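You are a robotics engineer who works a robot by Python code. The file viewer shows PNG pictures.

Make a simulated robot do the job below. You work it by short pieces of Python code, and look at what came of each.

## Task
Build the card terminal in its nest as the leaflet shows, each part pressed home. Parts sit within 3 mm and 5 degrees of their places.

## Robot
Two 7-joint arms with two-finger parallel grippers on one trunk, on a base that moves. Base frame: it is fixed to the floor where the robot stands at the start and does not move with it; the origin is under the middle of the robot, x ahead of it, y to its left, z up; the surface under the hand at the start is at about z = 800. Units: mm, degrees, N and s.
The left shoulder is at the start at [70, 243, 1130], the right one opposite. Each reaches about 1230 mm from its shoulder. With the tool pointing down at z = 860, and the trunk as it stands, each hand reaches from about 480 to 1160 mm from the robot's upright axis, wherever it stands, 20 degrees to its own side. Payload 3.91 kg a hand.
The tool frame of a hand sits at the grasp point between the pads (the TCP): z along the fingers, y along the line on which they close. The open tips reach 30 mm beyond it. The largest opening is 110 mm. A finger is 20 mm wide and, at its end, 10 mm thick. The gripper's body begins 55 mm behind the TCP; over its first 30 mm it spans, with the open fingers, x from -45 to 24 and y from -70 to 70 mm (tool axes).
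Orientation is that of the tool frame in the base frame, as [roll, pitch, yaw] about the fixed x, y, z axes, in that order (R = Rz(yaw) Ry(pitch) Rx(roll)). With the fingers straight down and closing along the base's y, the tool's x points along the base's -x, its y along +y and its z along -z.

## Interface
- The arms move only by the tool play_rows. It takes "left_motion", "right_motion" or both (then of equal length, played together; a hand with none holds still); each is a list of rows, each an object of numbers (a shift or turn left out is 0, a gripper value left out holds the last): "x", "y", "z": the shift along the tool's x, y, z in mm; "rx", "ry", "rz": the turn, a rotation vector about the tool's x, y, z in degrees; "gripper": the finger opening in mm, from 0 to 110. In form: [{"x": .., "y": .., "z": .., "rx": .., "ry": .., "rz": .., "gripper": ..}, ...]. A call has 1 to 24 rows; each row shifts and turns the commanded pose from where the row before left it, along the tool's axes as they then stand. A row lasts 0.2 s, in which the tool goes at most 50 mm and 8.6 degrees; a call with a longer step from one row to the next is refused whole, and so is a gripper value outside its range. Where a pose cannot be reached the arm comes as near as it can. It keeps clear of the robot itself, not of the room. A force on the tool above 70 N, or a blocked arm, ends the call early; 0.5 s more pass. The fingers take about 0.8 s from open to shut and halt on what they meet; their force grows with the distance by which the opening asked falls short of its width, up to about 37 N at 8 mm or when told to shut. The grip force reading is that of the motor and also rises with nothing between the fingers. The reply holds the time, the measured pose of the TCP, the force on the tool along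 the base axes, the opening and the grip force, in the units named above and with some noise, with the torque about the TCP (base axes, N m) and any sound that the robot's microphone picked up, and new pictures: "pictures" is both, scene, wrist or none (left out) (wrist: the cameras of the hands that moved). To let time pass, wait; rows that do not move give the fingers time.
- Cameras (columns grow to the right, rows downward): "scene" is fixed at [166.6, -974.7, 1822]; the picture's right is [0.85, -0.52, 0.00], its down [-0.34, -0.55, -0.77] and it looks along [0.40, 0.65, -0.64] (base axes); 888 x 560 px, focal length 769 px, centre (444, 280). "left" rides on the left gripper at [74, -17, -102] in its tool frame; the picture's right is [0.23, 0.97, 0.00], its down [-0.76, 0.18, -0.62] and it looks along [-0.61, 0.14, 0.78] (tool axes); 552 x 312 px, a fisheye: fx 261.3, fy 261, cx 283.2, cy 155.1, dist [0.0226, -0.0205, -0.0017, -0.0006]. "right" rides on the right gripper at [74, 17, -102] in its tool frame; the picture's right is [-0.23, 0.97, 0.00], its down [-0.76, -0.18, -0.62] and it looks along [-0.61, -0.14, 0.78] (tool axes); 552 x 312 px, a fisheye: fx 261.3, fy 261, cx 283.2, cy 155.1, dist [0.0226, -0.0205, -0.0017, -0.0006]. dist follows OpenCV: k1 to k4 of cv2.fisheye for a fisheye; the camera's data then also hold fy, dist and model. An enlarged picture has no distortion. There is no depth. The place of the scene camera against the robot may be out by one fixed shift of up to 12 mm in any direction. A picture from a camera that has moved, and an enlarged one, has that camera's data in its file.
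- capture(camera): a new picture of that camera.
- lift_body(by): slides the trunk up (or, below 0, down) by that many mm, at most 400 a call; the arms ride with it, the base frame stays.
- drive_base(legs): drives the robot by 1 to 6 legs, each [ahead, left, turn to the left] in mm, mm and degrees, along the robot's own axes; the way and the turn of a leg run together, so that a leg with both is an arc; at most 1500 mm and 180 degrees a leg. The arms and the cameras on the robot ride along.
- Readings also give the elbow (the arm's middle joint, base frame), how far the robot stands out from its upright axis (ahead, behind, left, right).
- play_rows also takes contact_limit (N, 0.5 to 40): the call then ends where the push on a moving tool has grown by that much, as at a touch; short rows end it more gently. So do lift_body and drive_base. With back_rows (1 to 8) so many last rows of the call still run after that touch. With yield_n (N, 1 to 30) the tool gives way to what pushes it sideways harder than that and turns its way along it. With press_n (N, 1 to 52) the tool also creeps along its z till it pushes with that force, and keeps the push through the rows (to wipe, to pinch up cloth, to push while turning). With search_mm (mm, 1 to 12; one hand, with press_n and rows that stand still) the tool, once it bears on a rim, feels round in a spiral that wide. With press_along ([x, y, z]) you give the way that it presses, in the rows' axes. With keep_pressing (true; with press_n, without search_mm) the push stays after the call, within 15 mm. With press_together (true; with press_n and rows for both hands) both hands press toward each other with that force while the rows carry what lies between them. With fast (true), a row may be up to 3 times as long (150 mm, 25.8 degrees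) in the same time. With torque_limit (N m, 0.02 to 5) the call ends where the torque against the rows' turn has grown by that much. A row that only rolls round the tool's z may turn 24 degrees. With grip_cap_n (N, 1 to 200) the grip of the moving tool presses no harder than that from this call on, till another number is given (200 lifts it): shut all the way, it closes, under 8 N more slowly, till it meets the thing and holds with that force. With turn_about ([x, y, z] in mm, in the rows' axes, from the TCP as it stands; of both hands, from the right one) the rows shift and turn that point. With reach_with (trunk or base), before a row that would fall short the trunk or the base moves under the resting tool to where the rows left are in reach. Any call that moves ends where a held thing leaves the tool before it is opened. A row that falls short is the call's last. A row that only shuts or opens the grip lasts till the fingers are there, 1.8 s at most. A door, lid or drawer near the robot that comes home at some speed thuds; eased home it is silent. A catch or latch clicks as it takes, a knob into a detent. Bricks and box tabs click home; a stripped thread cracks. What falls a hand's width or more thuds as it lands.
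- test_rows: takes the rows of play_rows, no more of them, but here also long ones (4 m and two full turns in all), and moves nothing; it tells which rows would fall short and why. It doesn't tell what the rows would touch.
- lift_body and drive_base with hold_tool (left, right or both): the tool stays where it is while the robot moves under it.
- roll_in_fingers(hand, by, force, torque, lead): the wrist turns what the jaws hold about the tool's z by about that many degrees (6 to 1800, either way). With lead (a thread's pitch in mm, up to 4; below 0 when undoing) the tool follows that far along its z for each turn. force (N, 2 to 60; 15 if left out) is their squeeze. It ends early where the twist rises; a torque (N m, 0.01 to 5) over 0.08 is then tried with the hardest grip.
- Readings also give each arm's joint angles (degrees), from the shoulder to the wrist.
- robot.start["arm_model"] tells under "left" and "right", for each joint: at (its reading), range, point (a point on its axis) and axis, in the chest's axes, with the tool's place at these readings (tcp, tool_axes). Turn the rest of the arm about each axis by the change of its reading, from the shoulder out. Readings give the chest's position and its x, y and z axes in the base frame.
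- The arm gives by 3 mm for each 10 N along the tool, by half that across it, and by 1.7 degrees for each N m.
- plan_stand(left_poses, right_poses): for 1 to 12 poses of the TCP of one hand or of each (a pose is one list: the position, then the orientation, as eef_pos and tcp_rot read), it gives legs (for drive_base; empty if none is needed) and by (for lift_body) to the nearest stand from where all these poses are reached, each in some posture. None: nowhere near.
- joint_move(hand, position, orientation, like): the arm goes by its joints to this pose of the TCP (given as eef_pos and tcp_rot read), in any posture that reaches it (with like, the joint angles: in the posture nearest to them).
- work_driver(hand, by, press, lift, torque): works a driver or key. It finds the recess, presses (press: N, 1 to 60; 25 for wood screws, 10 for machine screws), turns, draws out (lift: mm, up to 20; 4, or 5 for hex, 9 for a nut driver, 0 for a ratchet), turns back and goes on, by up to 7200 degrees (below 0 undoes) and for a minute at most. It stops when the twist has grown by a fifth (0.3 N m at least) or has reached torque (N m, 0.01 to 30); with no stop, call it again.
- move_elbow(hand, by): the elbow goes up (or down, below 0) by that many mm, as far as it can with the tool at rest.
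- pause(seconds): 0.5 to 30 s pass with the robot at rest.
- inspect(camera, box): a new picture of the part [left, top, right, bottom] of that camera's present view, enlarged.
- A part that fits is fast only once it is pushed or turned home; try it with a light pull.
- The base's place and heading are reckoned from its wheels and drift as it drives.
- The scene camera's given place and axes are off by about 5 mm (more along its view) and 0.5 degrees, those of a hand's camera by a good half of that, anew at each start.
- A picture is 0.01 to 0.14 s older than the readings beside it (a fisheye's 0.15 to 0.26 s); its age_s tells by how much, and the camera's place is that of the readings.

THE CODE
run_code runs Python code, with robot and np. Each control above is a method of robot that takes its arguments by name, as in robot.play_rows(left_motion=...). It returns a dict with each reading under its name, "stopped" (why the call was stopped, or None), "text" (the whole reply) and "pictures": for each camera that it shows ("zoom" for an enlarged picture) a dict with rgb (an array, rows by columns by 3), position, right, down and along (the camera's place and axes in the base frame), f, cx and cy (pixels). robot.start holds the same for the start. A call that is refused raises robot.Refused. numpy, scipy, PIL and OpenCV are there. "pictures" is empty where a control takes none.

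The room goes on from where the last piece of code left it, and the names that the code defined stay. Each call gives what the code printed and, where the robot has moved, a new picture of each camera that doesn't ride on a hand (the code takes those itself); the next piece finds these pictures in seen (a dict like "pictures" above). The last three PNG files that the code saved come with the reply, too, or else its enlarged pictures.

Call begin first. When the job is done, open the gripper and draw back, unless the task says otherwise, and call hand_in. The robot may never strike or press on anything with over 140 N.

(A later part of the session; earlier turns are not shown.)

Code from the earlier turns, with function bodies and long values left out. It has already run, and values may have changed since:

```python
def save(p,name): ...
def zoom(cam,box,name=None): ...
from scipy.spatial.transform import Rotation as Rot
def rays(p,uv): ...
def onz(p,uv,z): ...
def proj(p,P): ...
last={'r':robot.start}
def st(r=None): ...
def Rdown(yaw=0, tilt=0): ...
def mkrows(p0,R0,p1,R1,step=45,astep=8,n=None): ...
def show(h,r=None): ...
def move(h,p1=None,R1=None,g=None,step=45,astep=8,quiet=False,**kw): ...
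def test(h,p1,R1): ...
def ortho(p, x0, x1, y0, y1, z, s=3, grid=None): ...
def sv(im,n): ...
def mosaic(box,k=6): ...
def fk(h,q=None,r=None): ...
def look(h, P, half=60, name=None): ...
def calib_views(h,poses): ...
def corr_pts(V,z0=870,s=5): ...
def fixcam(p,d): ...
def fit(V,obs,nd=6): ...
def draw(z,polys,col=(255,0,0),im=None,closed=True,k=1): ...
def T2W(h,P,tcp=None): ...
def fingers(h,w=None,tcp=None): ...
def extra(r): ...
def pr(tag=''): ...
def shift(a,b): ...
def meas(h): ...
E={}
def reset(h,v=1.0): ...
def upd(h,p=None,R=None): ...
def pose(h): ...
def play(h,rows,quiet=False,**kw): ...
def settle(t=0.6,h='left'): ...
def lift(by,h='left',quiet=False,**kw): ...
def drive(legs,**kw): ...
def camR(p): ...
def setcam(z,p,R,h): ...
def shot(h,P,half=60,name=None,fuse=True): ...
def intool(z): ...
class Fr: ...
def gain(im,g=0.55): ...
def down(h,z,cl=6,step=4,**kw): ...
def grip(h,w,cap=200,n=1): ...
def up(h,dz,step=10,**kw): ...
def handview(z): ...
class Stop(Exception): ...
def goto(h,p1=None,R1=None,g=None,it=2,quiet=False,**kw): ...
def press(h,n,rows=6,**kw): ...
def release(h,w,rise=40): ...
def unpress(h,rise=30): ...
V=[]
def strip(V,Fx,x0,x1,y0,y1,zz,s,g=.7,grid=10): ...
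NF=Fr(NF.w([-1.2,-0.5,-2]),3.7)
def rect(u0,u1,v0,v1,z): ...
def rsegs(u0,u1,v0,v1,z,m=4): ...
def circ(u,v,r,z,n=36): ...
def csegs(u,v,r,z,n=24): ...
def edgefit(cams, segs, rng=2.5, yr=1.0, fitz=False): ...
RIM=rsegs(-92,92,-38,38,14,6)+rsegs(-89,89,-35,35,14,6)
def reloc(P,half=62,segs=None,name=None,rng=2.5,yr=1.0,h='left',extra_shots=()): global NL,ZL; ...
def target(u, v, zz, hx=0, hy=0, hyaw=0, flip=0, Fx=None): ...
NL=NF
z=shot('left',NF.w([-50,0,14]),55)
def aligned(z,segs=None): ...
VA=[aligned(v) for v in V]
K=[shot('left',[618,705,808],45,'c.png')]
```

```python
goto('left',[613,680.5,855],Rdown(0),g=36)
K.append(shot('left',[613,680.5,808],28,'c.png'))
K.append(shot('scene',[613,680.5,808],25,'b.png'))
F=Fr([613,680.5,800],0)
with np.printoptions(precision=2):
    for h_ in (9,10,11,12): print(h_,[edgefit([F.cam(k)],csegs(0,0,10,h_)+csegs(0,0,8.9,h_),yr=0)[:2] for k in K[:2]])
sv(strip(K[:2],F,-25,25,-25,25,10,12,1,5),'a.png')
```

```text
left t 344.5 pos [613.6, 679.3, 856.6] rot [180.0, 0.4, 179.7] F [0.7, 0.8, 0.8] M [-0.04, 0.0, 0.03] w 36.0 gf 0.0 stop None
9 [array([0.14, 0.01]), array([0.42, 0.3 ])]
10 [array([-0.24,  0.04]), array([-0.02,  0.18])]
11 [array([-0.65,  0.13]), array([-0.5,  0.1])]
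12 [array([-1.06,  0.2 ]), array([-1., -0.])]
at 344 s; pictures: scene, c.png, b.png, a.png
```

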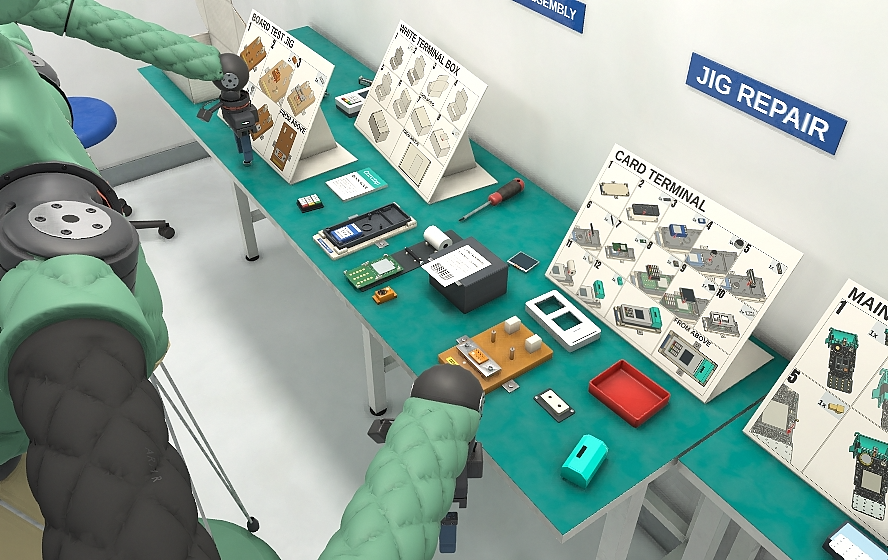

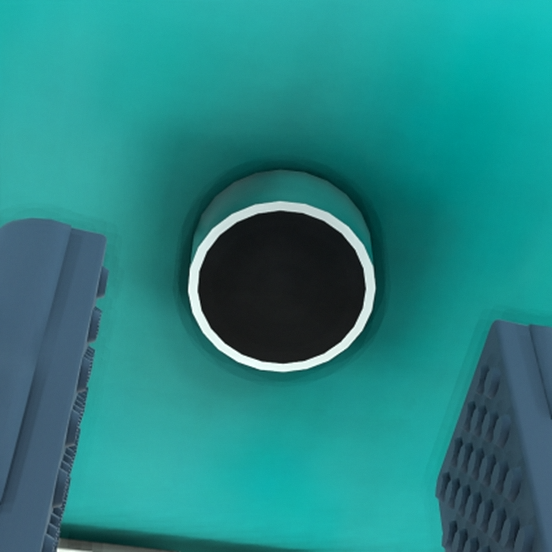

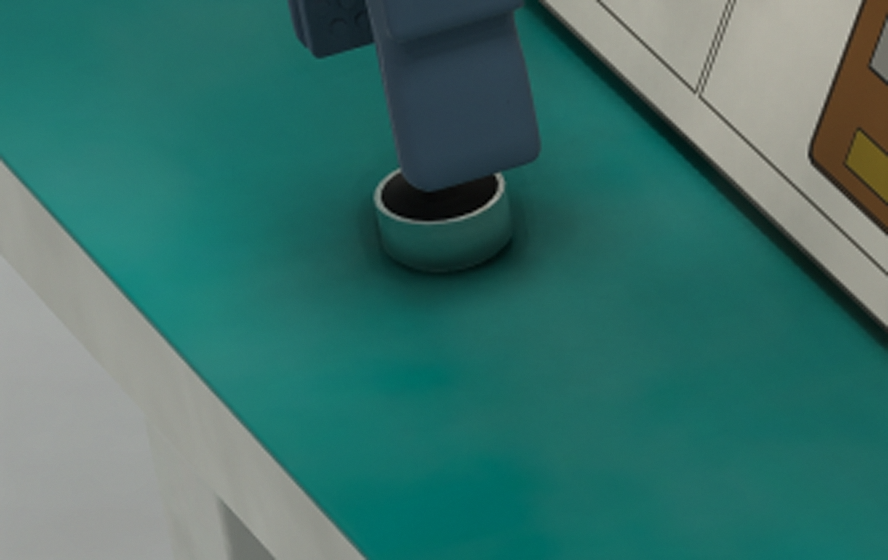

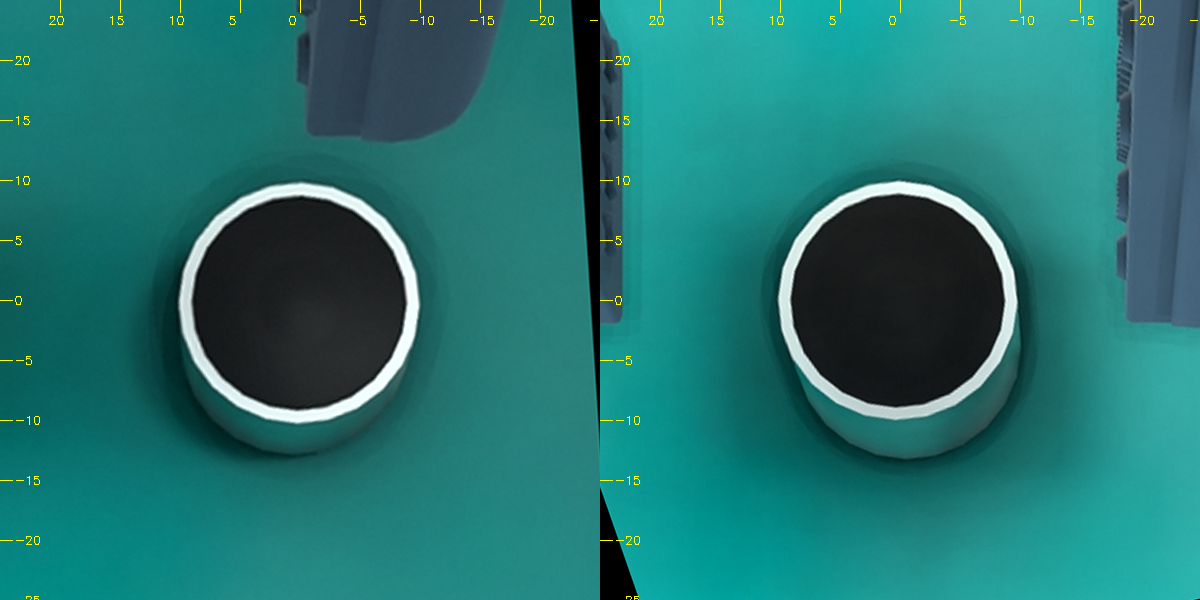

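```python
goto('left',[613.2,680.6,840],Rdown(0),it=1)
r=down('left',826,cl=3,step=1.5)
press('left',3,rows=5)
play('left',[{'z':-2},{'z':-2.4},{},{}]); settle(0.5); reset('left'); show('left')
grip('left',0)
up('left',20,step=5)
z=shot('left',T2W('left',[0,0,28]),25,'c.png')
HV=handview(z)
with np.printoptions(precision=2):
    for h_ in (4,5,6): print(h_,edgefit([HV],csegs(0,0,10,h_)+csegs(0,0,8.9,h_),yr=0)[:2])
sv(ortho(HV,-25,25,-25,25,5,12,5),'a.png')
look('scene',T2W('left',[0,0,28]),25,'b.png');
```

```text
left t 345.6 pos [614.3, 681.4, 840.6] rot [179.9, 0.3, -179.9] F [-0.4, 0.1, 0.1] M [-0.01, 0.02, -0.02] w 36.0 gf 0.0 stop None
   > stopped in row 9 (left hand): the force on the tool changed by as much as was asked; the commanded pose now lies on the row's line, as far along as the tool got
left t 347.9 pos [611.3, 680.0, 829.6] rot [179.9, 0.3, -179.9] F [-0.1, 0.5, -0.2] M [-0.02, -0.02, -0.02] w 36.0 gf 0.1 stop stopped in row 9 (left hand): the force on the tool changed by as much as was asked; the commanded pose now lies on the row's line, as far along as the tool got
left t 347.9 pos [611.3, 680.0, 829.6] rot [179.9, 0.3, -179.9] F [-0.1, 0.5, -0.2] M [-0.02, -0.02, -0.02] w 36.0 gf 0.1 stop stopped in row 9 (left hand): the force on the tool changed by as much as was asked; the commanded pose now lies on the row's line, as far along as the tool got
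left t 349.1 pos [612.9, 681.5, 830.2] rot [179.9, 0.2, -179.9] F [-1.0, 2.0, 3.0] M [-0.01, 0.05, -0.02] w 35.7 gf 0.1 stop None
   nest [-103.2  410.6   22.2]
left t 349.9 pos [612.5, 680.2, 831.7] rot [179.9, 0.3, -179.9] F [-0.9, 0.2, 0.2] M [0.01, 0.01, 0.03] w 35.8 gf 0.0 stop None
left t 350.4 pos [612.5, 680.3, 831.5] rot [179.9, 0.3, -179.9] F [-0.1, 0.6, -1.0] M [-0.02, 0.01, 0.0] w 35.8 gf 0.0 stop None
left t 351.9 pos [612.8, 680.0, 831.8] rot [179.9, 0.2, -179.9] F [-0.3, -0.3, 0.2] M [0.01, 0.01, 0.0] w 18.3 gf 36.9 stop None
left t 353.5 pos [611.6, 681.4, 851.8] rot [179.9, 0.2, -179.9] F [-0.1, -0.6, -1.1] M [-0.01, 0.02, 0.02] w 18.3 gf 36.8 stop None
4 [2.81 1.22]
5 [1.94 0.75]
6 [1.32 0.71]
at 354 s; pictures: scene, c.png, a.png, b.png
```

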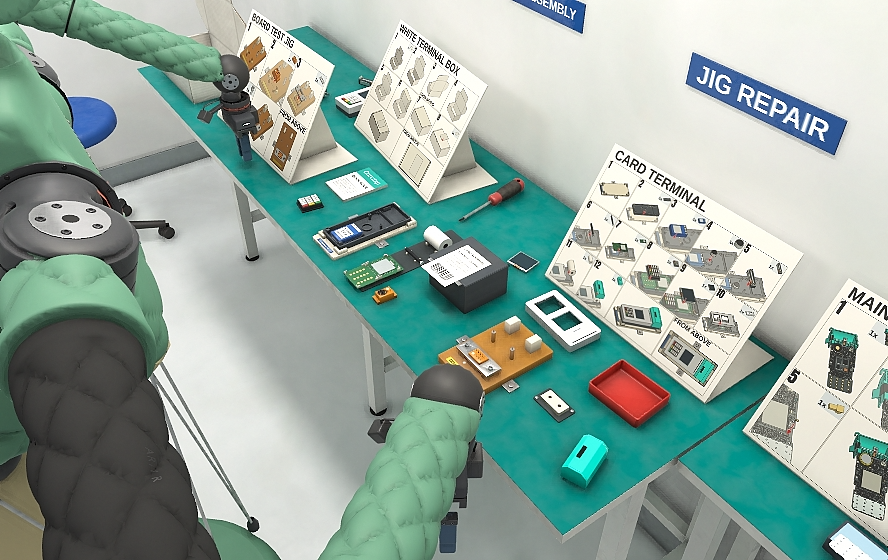

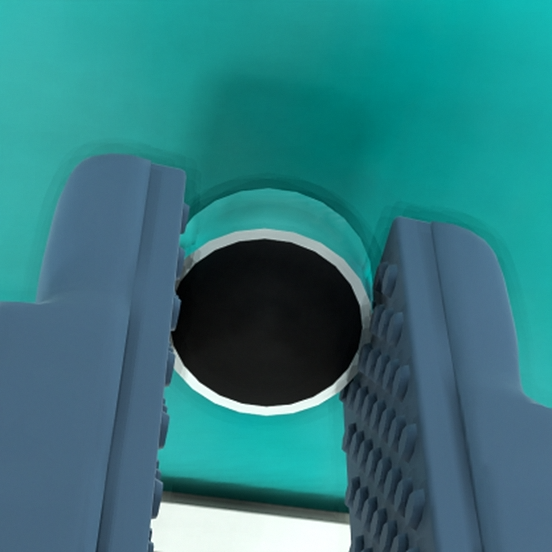

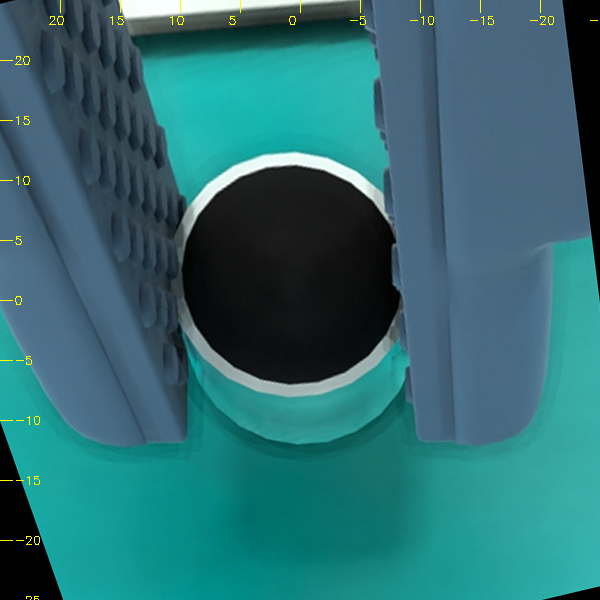

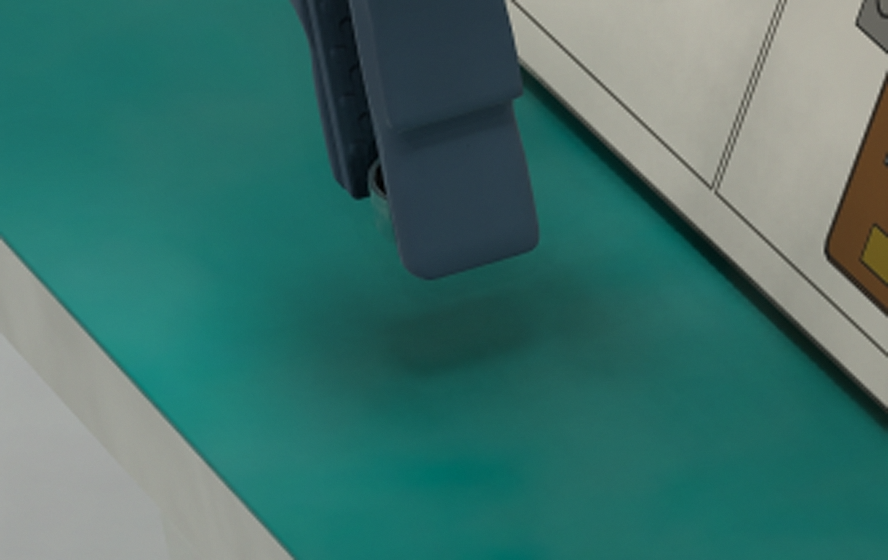

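```python
goto('left',[612,680,880],Rdown(0),it=1,step=10)
goto('left',[625,520,880],Rdown(0),it=1,step=14)
goto('left',[650,330,885],Rdown(3.7),it=1,step=14)
NL=NF
goto('left',*target(-2,0,58,1.0,0.5),step=12)
RING=csegs(-2,0,12.3,7)+csegs(-2,0,10.3,7)
BATL=rsegs(-53.2-20.4,-53.2+10,-16.2,16.2,13.5,1)
z=reloc([-35,0,12],62,RIM,'b.png')
with np.printoptions(precision=2): print(edgefit([NL.cam(z)],BATL,yr=0),edgefit([NL.cam(z)],RING,yr=0))
sv(gain(draw(NL.cam(z),[circ(-2,0,10.3,7),rect(-92,92,-38,38,14)],k=2),.8),'a.png')
```

```text
left t 355.0 pos [611.1, 680.3, 881.1] rot [179.7, -0.2, 179.7] F [-0.2, -0.1, -0.1] M [0.01, 0.0, 0.0] w 18.3 gf 36.6 stop None
left t 358.9 pos [624.8, 519.9, 881.1] rot [-179.8, -0.5, 179.8] F [-0.2, 0.6, -0.4] M [-0.01, 0.02, -0.02] w 18.3 gf 36.7 stop None
left t 362.8 pos [649.6, 329.8, 885.7] rot [-179.7, 0.0, -176.2] F [-0.4, 0.1, -0.8] M [-0.03, 0.01, 0.0] w 18.3 gf 36.9 stop None
left t 367.1 pos [739.5, 278.8, 864.7] rot [179.9, 0.0, -176.1] F [0.0, 0.0, -0.1] M [0.0, 0.02, 0.02] w 18.1 gf 37.0 stop None
reloc [ 1.12 -1.02 -0.15] hand in nest [-4.17  0.99 57.44]
[-2.93  0.2   0.  ] [-2.53  0.11  0.17]
at 367 s; pictures: scene, b.png, a.png
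```

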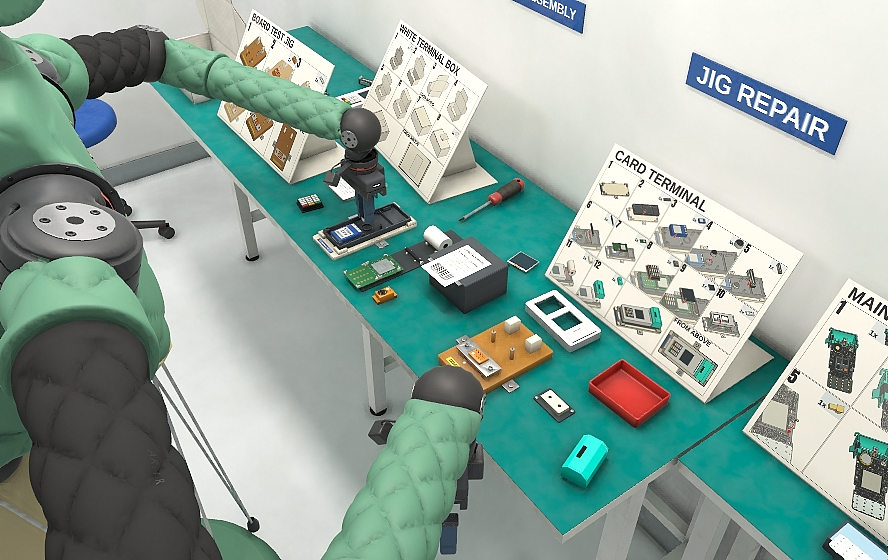

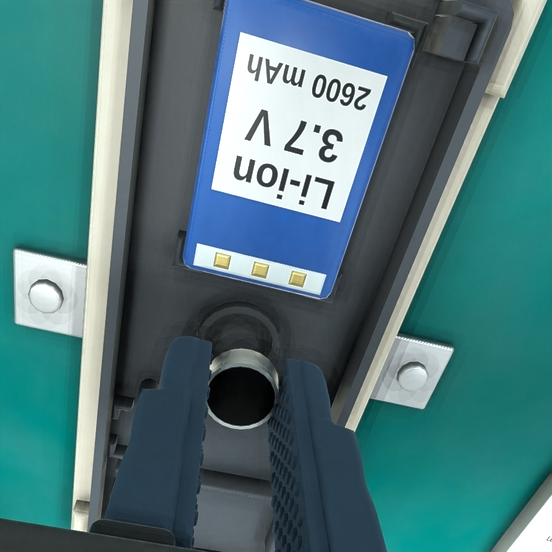

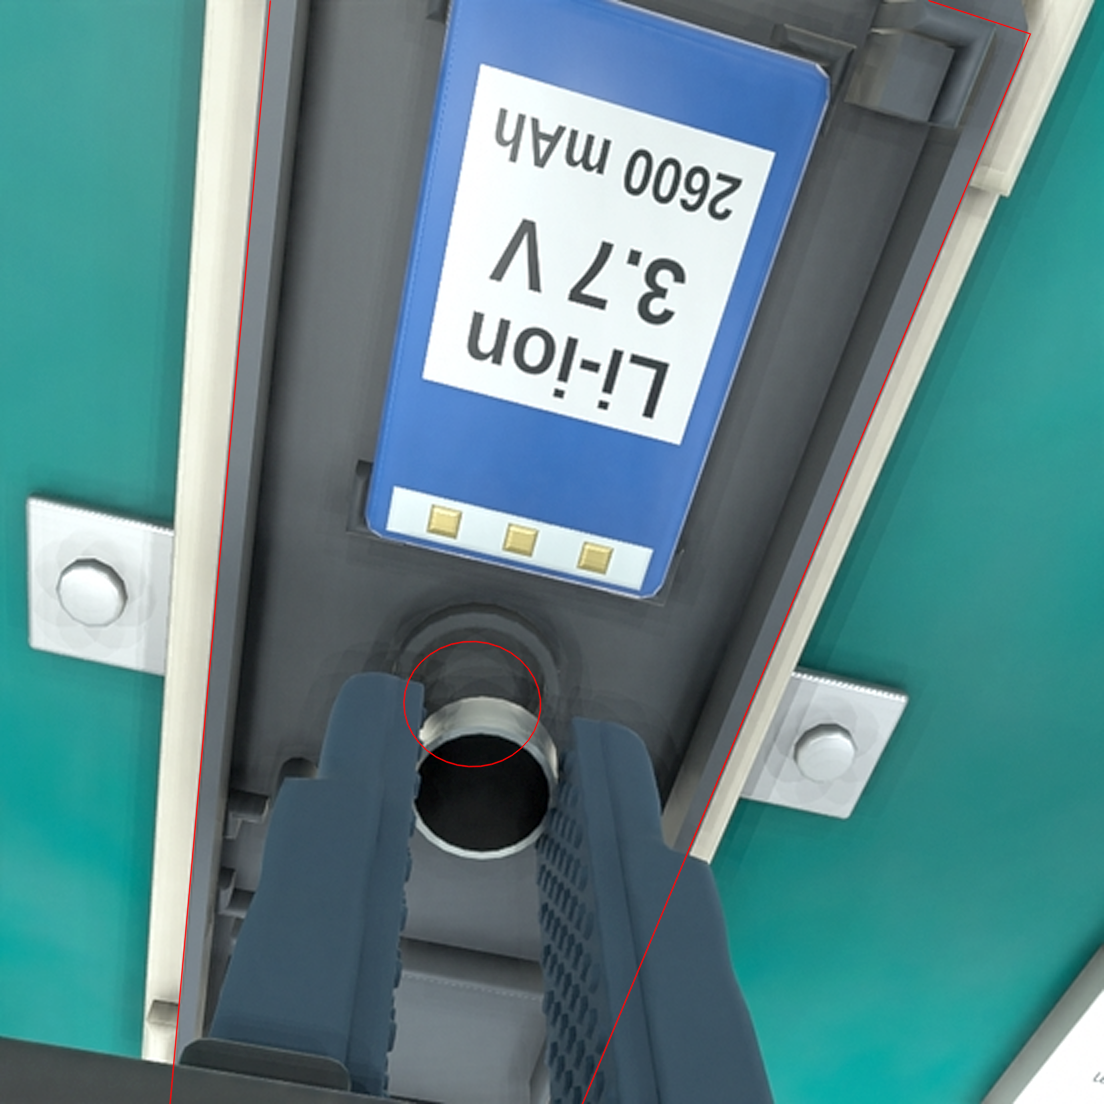

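```python
M2=RIM+BATL+BATL+RING
z=reloc([-35,0,12],62,M2)
goto('left',*target(-2,0,44,1.0,0.5),step=4,it=1)
z=reloc([-30,0,12],50,M2)
zz=shot('left',NL.w([-6,0,7]),22,fuse=False); zz=setcam(zz,*pose('left'),'left')
sv(gain(draw(NL.cam(zz),[circ(-2,0,10.3,7),circ(-2,0,12.3,7),NL.l(T2W('left',circ(-1.0,0.5,10,32.1)))],k=1.6),.7),'a.png')
look('scene',NF.w([-2,0,12]),30,'b.png');
```

```text
reloc [-1.69 -1.   -0.19] hand in nest [-1.36  0.98 57.44]
left t 368.7 pos [737.6, 277.2, 853.5] rot [179.8, 0.0, -176.6] F [-0.1, -0.2, 0.1] M [0.0, -0.01, 0.01] w 18.1 gf 37.0 stop None
reloc [-1.7  -0.87  0.2 ] hand in nest [-2.97 -0.59 44.04]
at 369 s; pictures: scene, a.png, b.png
```

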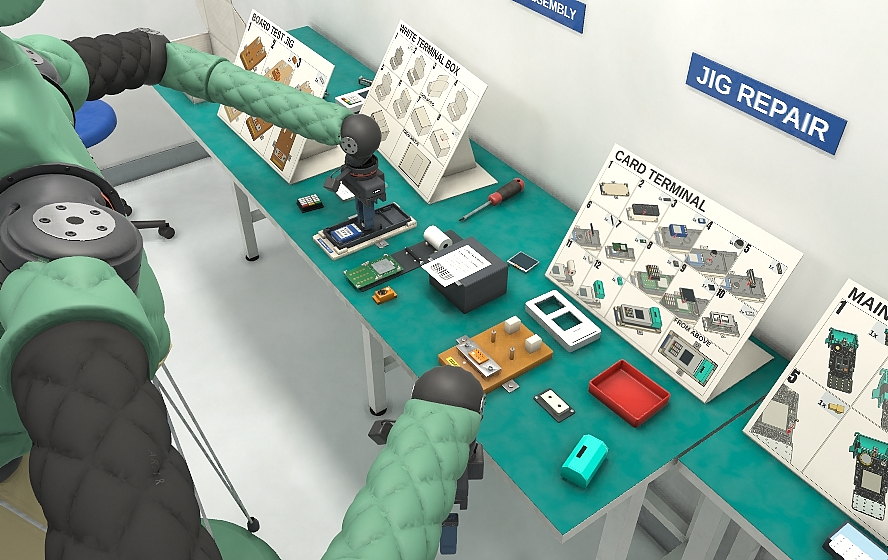

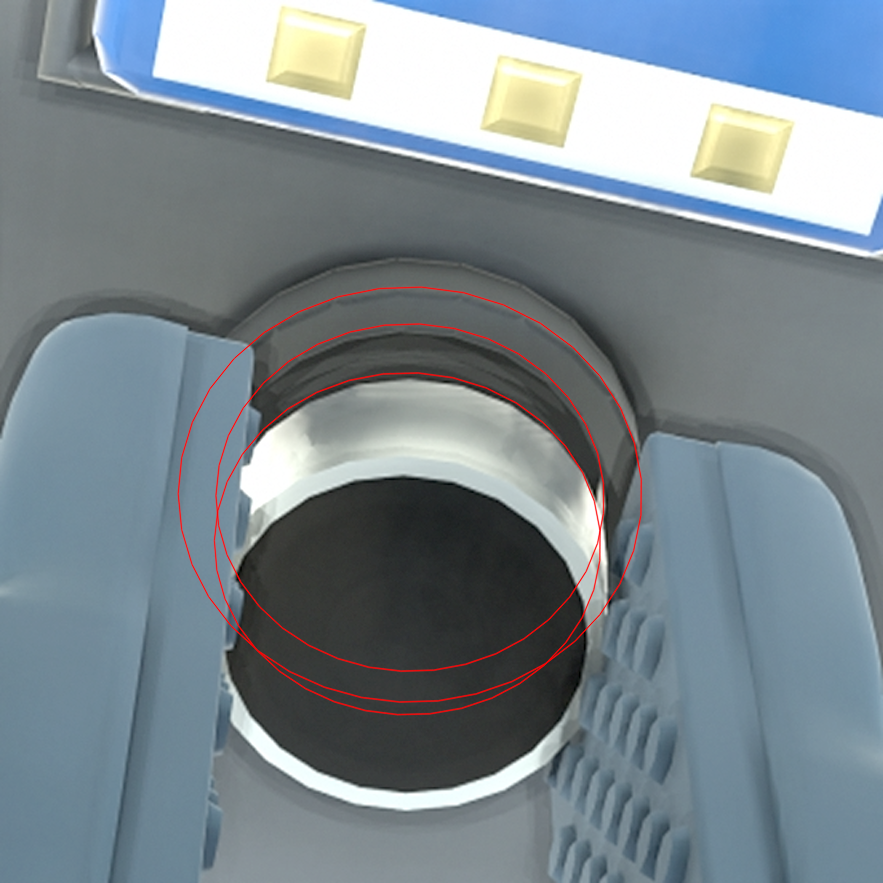

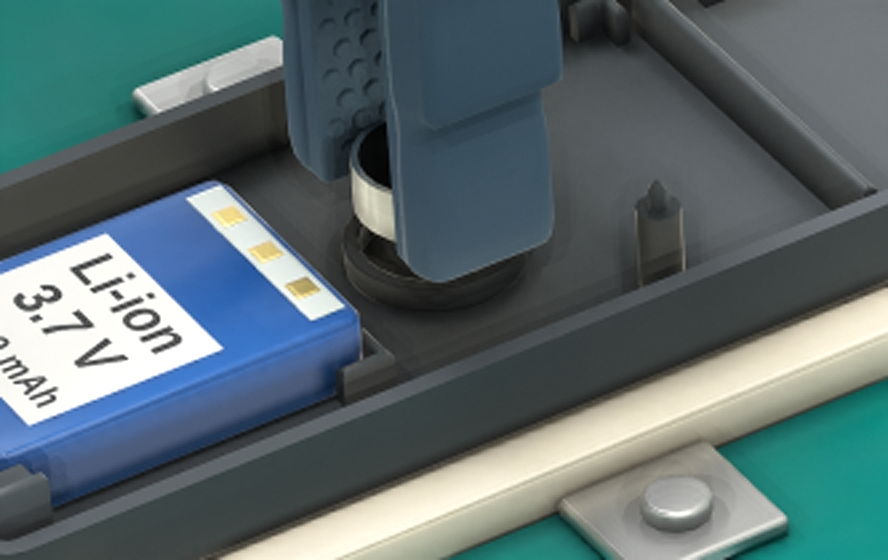

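```python
r=down('left',808+34,cl=4,step=1.5); print(NL.l(meas('left')[0]))
press('left',5,rows=5)
z=reloc([-30,0,12],50,M2,'c.png')
look('scene',NF.w([-2,0,12]),30,'b.png');
```

```text
> stopped in row 6 (left hand): the force on the tool changed by as much as was asked; the commanded pose now lies on the row's line, as far along as the tool got
left t 370.5 pos [738.2, 276.9, 847.4] rot [179.8, 0.0, -176.6] F [0.3, 0.7, 0.9] M [-0.01, -0.03, 0.01] w 18.1 gf 37.2 stop stopped in row 6 (left hand): the force on the tool changed by as much as was asked; the commanded pose now lies on the row's line, as far along as the tool got
left t 370.5 pos [738.2, 276.9, 847.4] rot [179.8, 0.0, -176.6] F [0.3, 0.7, 0.9] M [-0.01, -0.03, 0.01] w 18.1 gf 37.2 stop stopped in row 6 (left hand): the force on the tool changed by as much as was asked; the commanded pose now lies on the row's line, as far along as the tool got
[-2.5 -0.4 39.4]
left t 371.6 pos [737.8, 277.1, 847.3] rot [179.8, 0.1, -176.6] F [0.7, 0.4, 4.4] M [0.02, 0.01, -0.03] w 18.0 gf 36.9 stop None
   nest [-4.6 -1.  39.3]
reloc [-0.55 -0.52 -0.26] hand in nest [-4.05 -0.53 39.3 ]
at 372 s; pictures: scene, c.png, b.png
```

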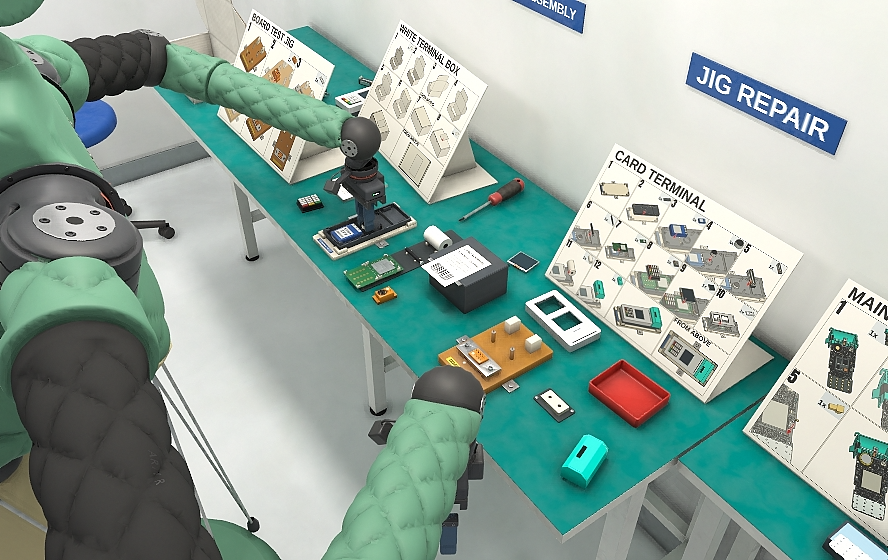

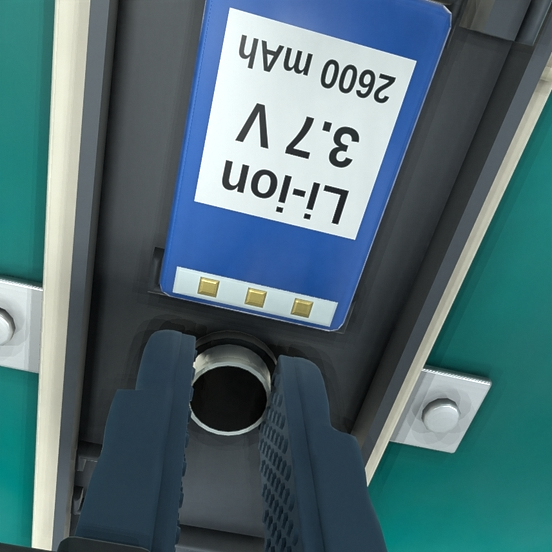

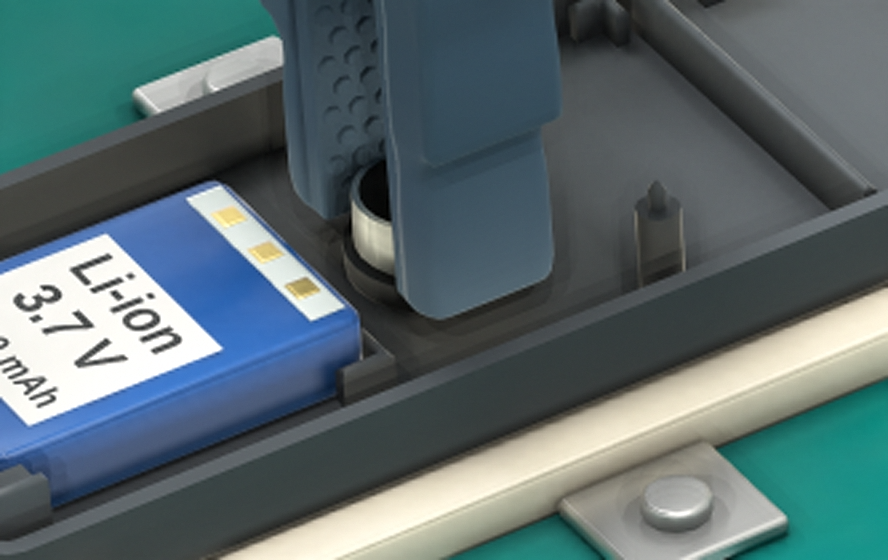

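```python
for i in range(4):
    r=play('left',[{'x':-0.3},{'x':-0.3},{},{}],press_n=3); print(NL.l(meas('left')[0]))
    if NL.l(meas('left')[0])[2]<38.2: break
z=reloc([-30,0,12],50,M2,'c.png')
look('scene',NF.w([-2,0,12]),30,'b.png');
```

```text
left t 372.6 pos [738.8, 277.2, 845.7] rot [179.8, 0.0, -176.6] F [1.2, 0.8, 2.0] M [-0.02, -0.01, 0.02] w 18.0 gf 37.2 stop None
[-3.  -0.5 37.7]
reloc [-0.51 -0.45  0.03] hand in nest [-2.7  -0.47 37.45]
at 373 s; pictures: scene, c.png, b.png
```

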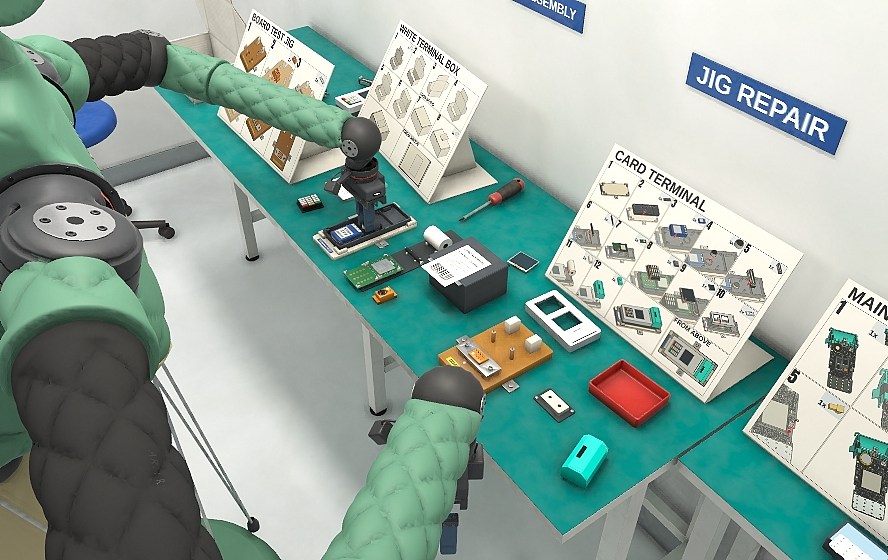

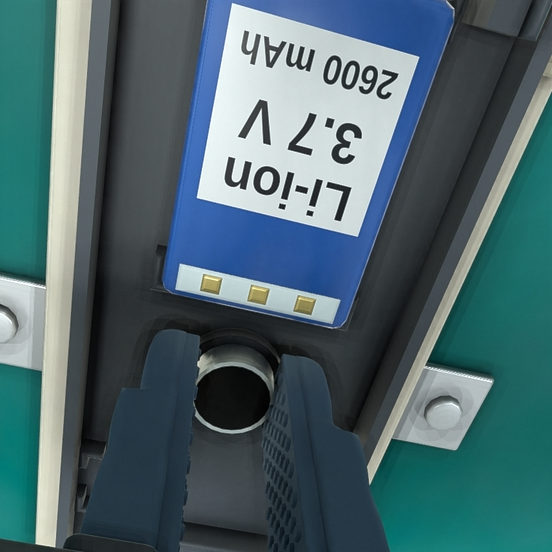

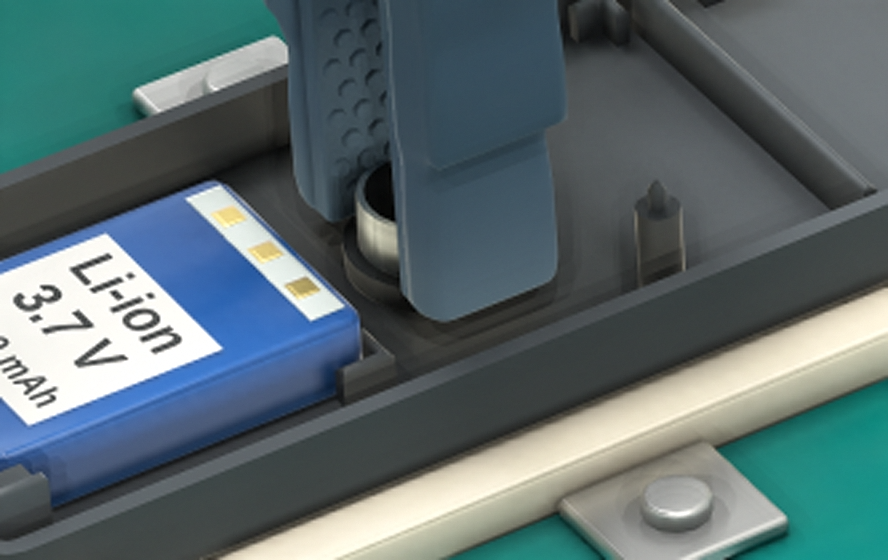

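```python
press('left',7,rows=5)
release('left',26,22)
z=reloc([-25,0,12],50,M2)
zz=shot('left',NL.w([-2,0,8]),22); 
sv(gain(draw(NL.cam(zz),[circ(-2,0,10,11.5),circ(-2,0,12.3,7)],k=1.6),.7),'a.png')
look('scene',NF.w([-2,0,12]),30,'b.png');
```

```text
left t 373.9 pos [738.6, 277.4, 845.6] rot [179.9, 0.1, -176.6] F [1.0, 0.0, 5.9] M [-0.05, -0.05, 0.0] w 18.0 gf 36.6 stop None
   nest [-3.8 -0.8 37.6]
  ease [2.7, -0.3, 0.5] [738.6, 277.6, 845.7]
left t 375.5 pos [737.9, 277.3, 845.2] rot [-179.7, -0.1, -176.7] F [1.1, -0.9, 3.7] M [0.02, -0.06, -0.01] w 26.1 gf 0.0 stop None
left t 377.4 pos [737.7, 275.9, 866.5] rot [-179.7, -0.1, -176.6] F [0.1, 0.9, -1.4] M [0.0, -0.02, -0.01] w 26.2 gf 0.1 stop None
reloc [-0.79  0.04 -0.02] hand in nest [-3.23 -1.29 58.71]
at 377 s; pictures: scene, a.png, b.png
```

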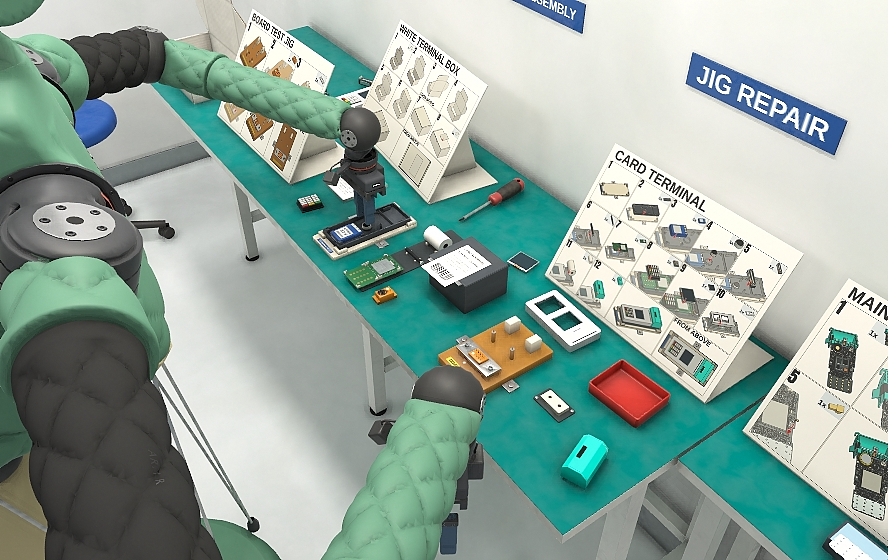

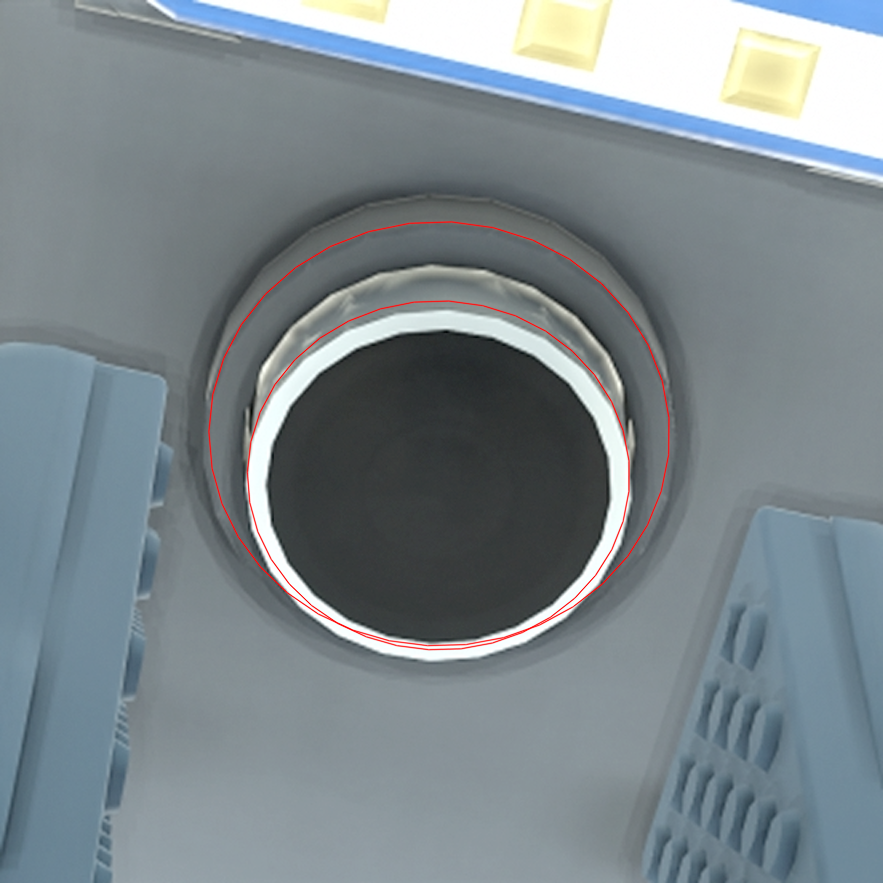

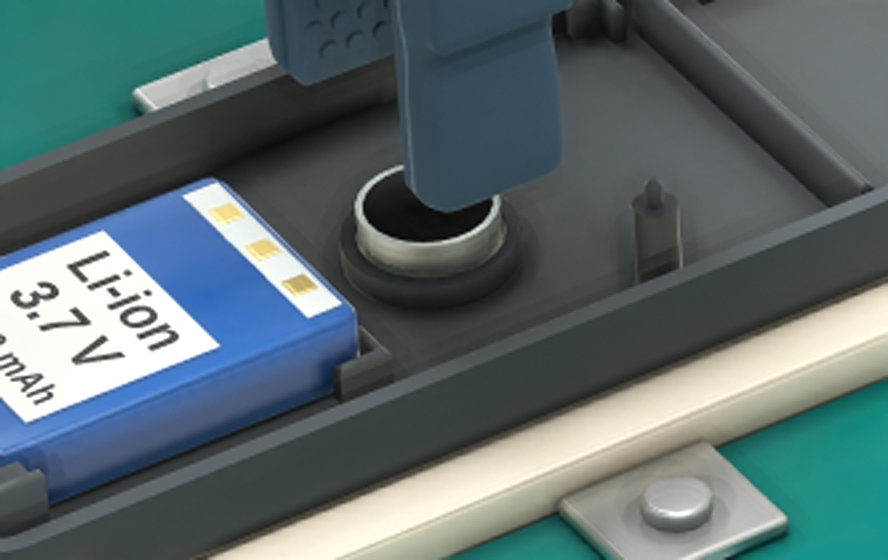

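```python
goto('left',*target(-2,0,48),g=7,step=5,it=1)
r=down('left',808+38,cl=4,step=1.5); print(NL.l(meas('left')[0]))
press('left',15,rows=8)
unpress('left',25)
look('scene',NF.w([-2,0,12]),30,'b.png');
```

```text
left t 378.9 pos [739.4, 278.2, 854.4] rot [179.7, 0.0, -176.2] F [-0.5, 0.1, -0.5] M [0.0, -0.02, 0.02] w 6.6 gf 0.1 stop None
   > stopped in row 7 (left hand): the force on the tool changed by as much as was asked; the commanded pose now lies on the row's line, as far along as the tool got
left t 380.8 pos [739.9, 278.2, 850.4] rot [179.7, 0.0, -176.2] F [0.3, -0.6, 0.6] M [0.01, -0.03, 0.02] w 6.6 gf 0.6 stop stopped in row 7 (left hand): the force on the tool changed by as much as was asked; the commanded pose now lies on the row's line, as far along as the tool got
left t 380.8 pos [739.9, 278.2, 850.4] rot [179.7, 0.0, -176.2] F [0.3, -0.6, 0.6] M [0.01, -0.03, 0.02] w 6.6 gf 0.6 stop stopped in row 7 (left hand): the force on the tool changed by as much as was asked; the commanded pose now lies on the row's line, as far along as the tool got
[-1.6 -0.1 42.4]
left t 382.5 pos [739.8, 278.2, 850.2] rot [179.8, 0.1, -176.2] F [-0.9, 0.1, 14.4] M [-0.04, 0.05, 0.0] w 6.3 gf 0.1 stop None
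   nest [-2.5 -0.1 42.2]
left t 384.9 pos [739.1, 277.4, 882.4] rot [179.7, -0.1, -176.1] F [-0.4, -0.1, 0.0] M [0.0, 0.01, -0.01] w 6.1 gf 0.0 stop None
at 385 s; pictures: scene, b.png
```

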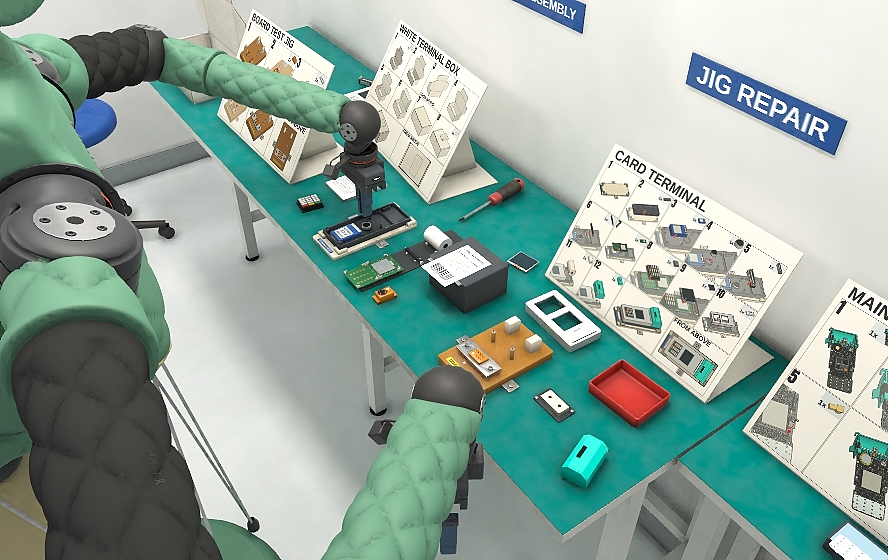

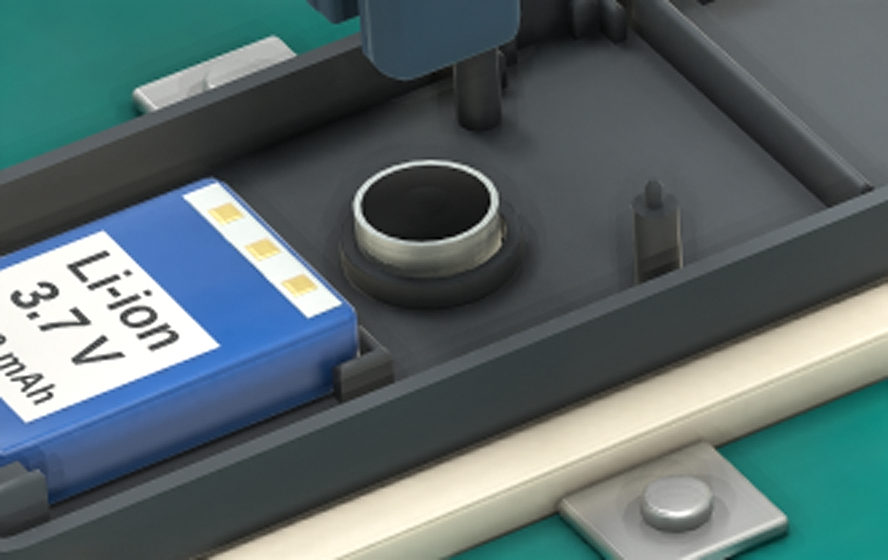

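```python
goto('left',*target(-2,0,47),step=10,it=1)
r=down('left',808+38,cl=4,step=1.5)
press('left',32,rows=10)
unpress('left',5)
goto('left',*target(-2,0,50),g=30,step=5,it=1)
r=down('left',808+38.2,cl=4,step=2)
s0=look('scene',NF.w([-20,0,12]),45)
grip('left',0,cap=10)
for i in range(3):
    play('left',[{'z':-1},{},{},{}])
s1=look('scene',NF.w([-20,0,12]),45)
sv(np.vstack([s0['rgb'],s1['rgb']]).astype('uint8'),'a.png')
```

```text
left t 386.4 pos [738.2, 278.1, 856.2] rot [-179.7, 0.2, -176.7] F [0.1, -0.2, 0.1] M [-0.01, 0.05, 0.01] w 6.1 gf 0.1 stop None
   > stopped in row 6 (left hand): the force on the tool changed by as much as was asked; the commanded pose now lies on the row's line, as far along as the tool got
left t 388.2 pos [739.6, 279.0, 848.9] rot [-179.7, 0.1, -176.7] F [0.5, 0.8, -0.1] M [0.01, 0.0, -0.01] w 6.1 gf 0.3 stop stopped in row 6 (left hand): the force on the tool changed by as much as was asked; the commanded pose now lies on the row's line, as far along as the tool got
left t 388.2 pos [739.6, 279.0, 848.9] rot [-179.7, 0.1, -176.7] F [0.5, 0.8, -0.1] M [0.01, 0.0, -0.01] w 6.1 gf 0.3 stop stopped in row 6 (left hand): the force on the tool changed by as much as was asked; the commanded pose now lies on the row's line, as far along as the tool got
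left t 390.3 pos [740.0, 279.0, 848.6] rot [-179.7, 0.1, -176.7] F [-3.5, -0.5, 32.3] M [0.02, 0.12, -0.01] w 6.2 gf 0.8 stop None
   nest [-2.3  0.7 40.6]
left t 392.8 pos [739.4, 278.6, 854.4] rot [-179.7, 0.0, -176.6] F [0.9, -0.1, -0.3] M [0.01, -0.03, -0.05] w 6.1 gf 0.0 stop None
left t 394.0 pos [740.5, 278.8, 858.4] rot [179.8, 0.2, -176.1] F [0.0, -0.2, 0.7] M [0.0, -0.01, 0.0] w 30.5 gf 0.0 stop None
left t 396.0 pos [739.8, 278.7, 847.8] rot [179.8, 0.2, -176.1] F [0.7, -0.7, 0.4] M [0.02, -0.02, -0.01] w 30.5 gf 0.1 stop None
left t 398.1 pos [739.2, 278.5, 847.8] rot [179.6, 0.1, -176.3] F [0.3, -0.5, 0.5] M [0.05, 0.0, -0.01] w 19.5 gf 9.9 stop None
left t 399.0 pos [740.9, 278.1, 848.2] rot [179.6, 0.0, -176.3] F [-0.9, -2.2, -1.0] M [-0.04, -0.02, -0.02] w 19.5 gf 10.6 stop None
left t 399.9 pos [741.1, 278.2, 848.7] rot [179.6, 0.0, -176.1] F [-0.5, 0.1, -0.6] M [0.0, 0.02, 0.01] w 19.5 gf 10.1 stop None
left t 400.8 pos [738.9, 278.7, 848.7] rot [179.7, 0.0, -176.3] F [-1.6, -1.8, -0.4] M [-0.08, 0.06, 0.0] w 19.5 gf 9.8 stop None
at 401 s; pictures: scene, a.png
```

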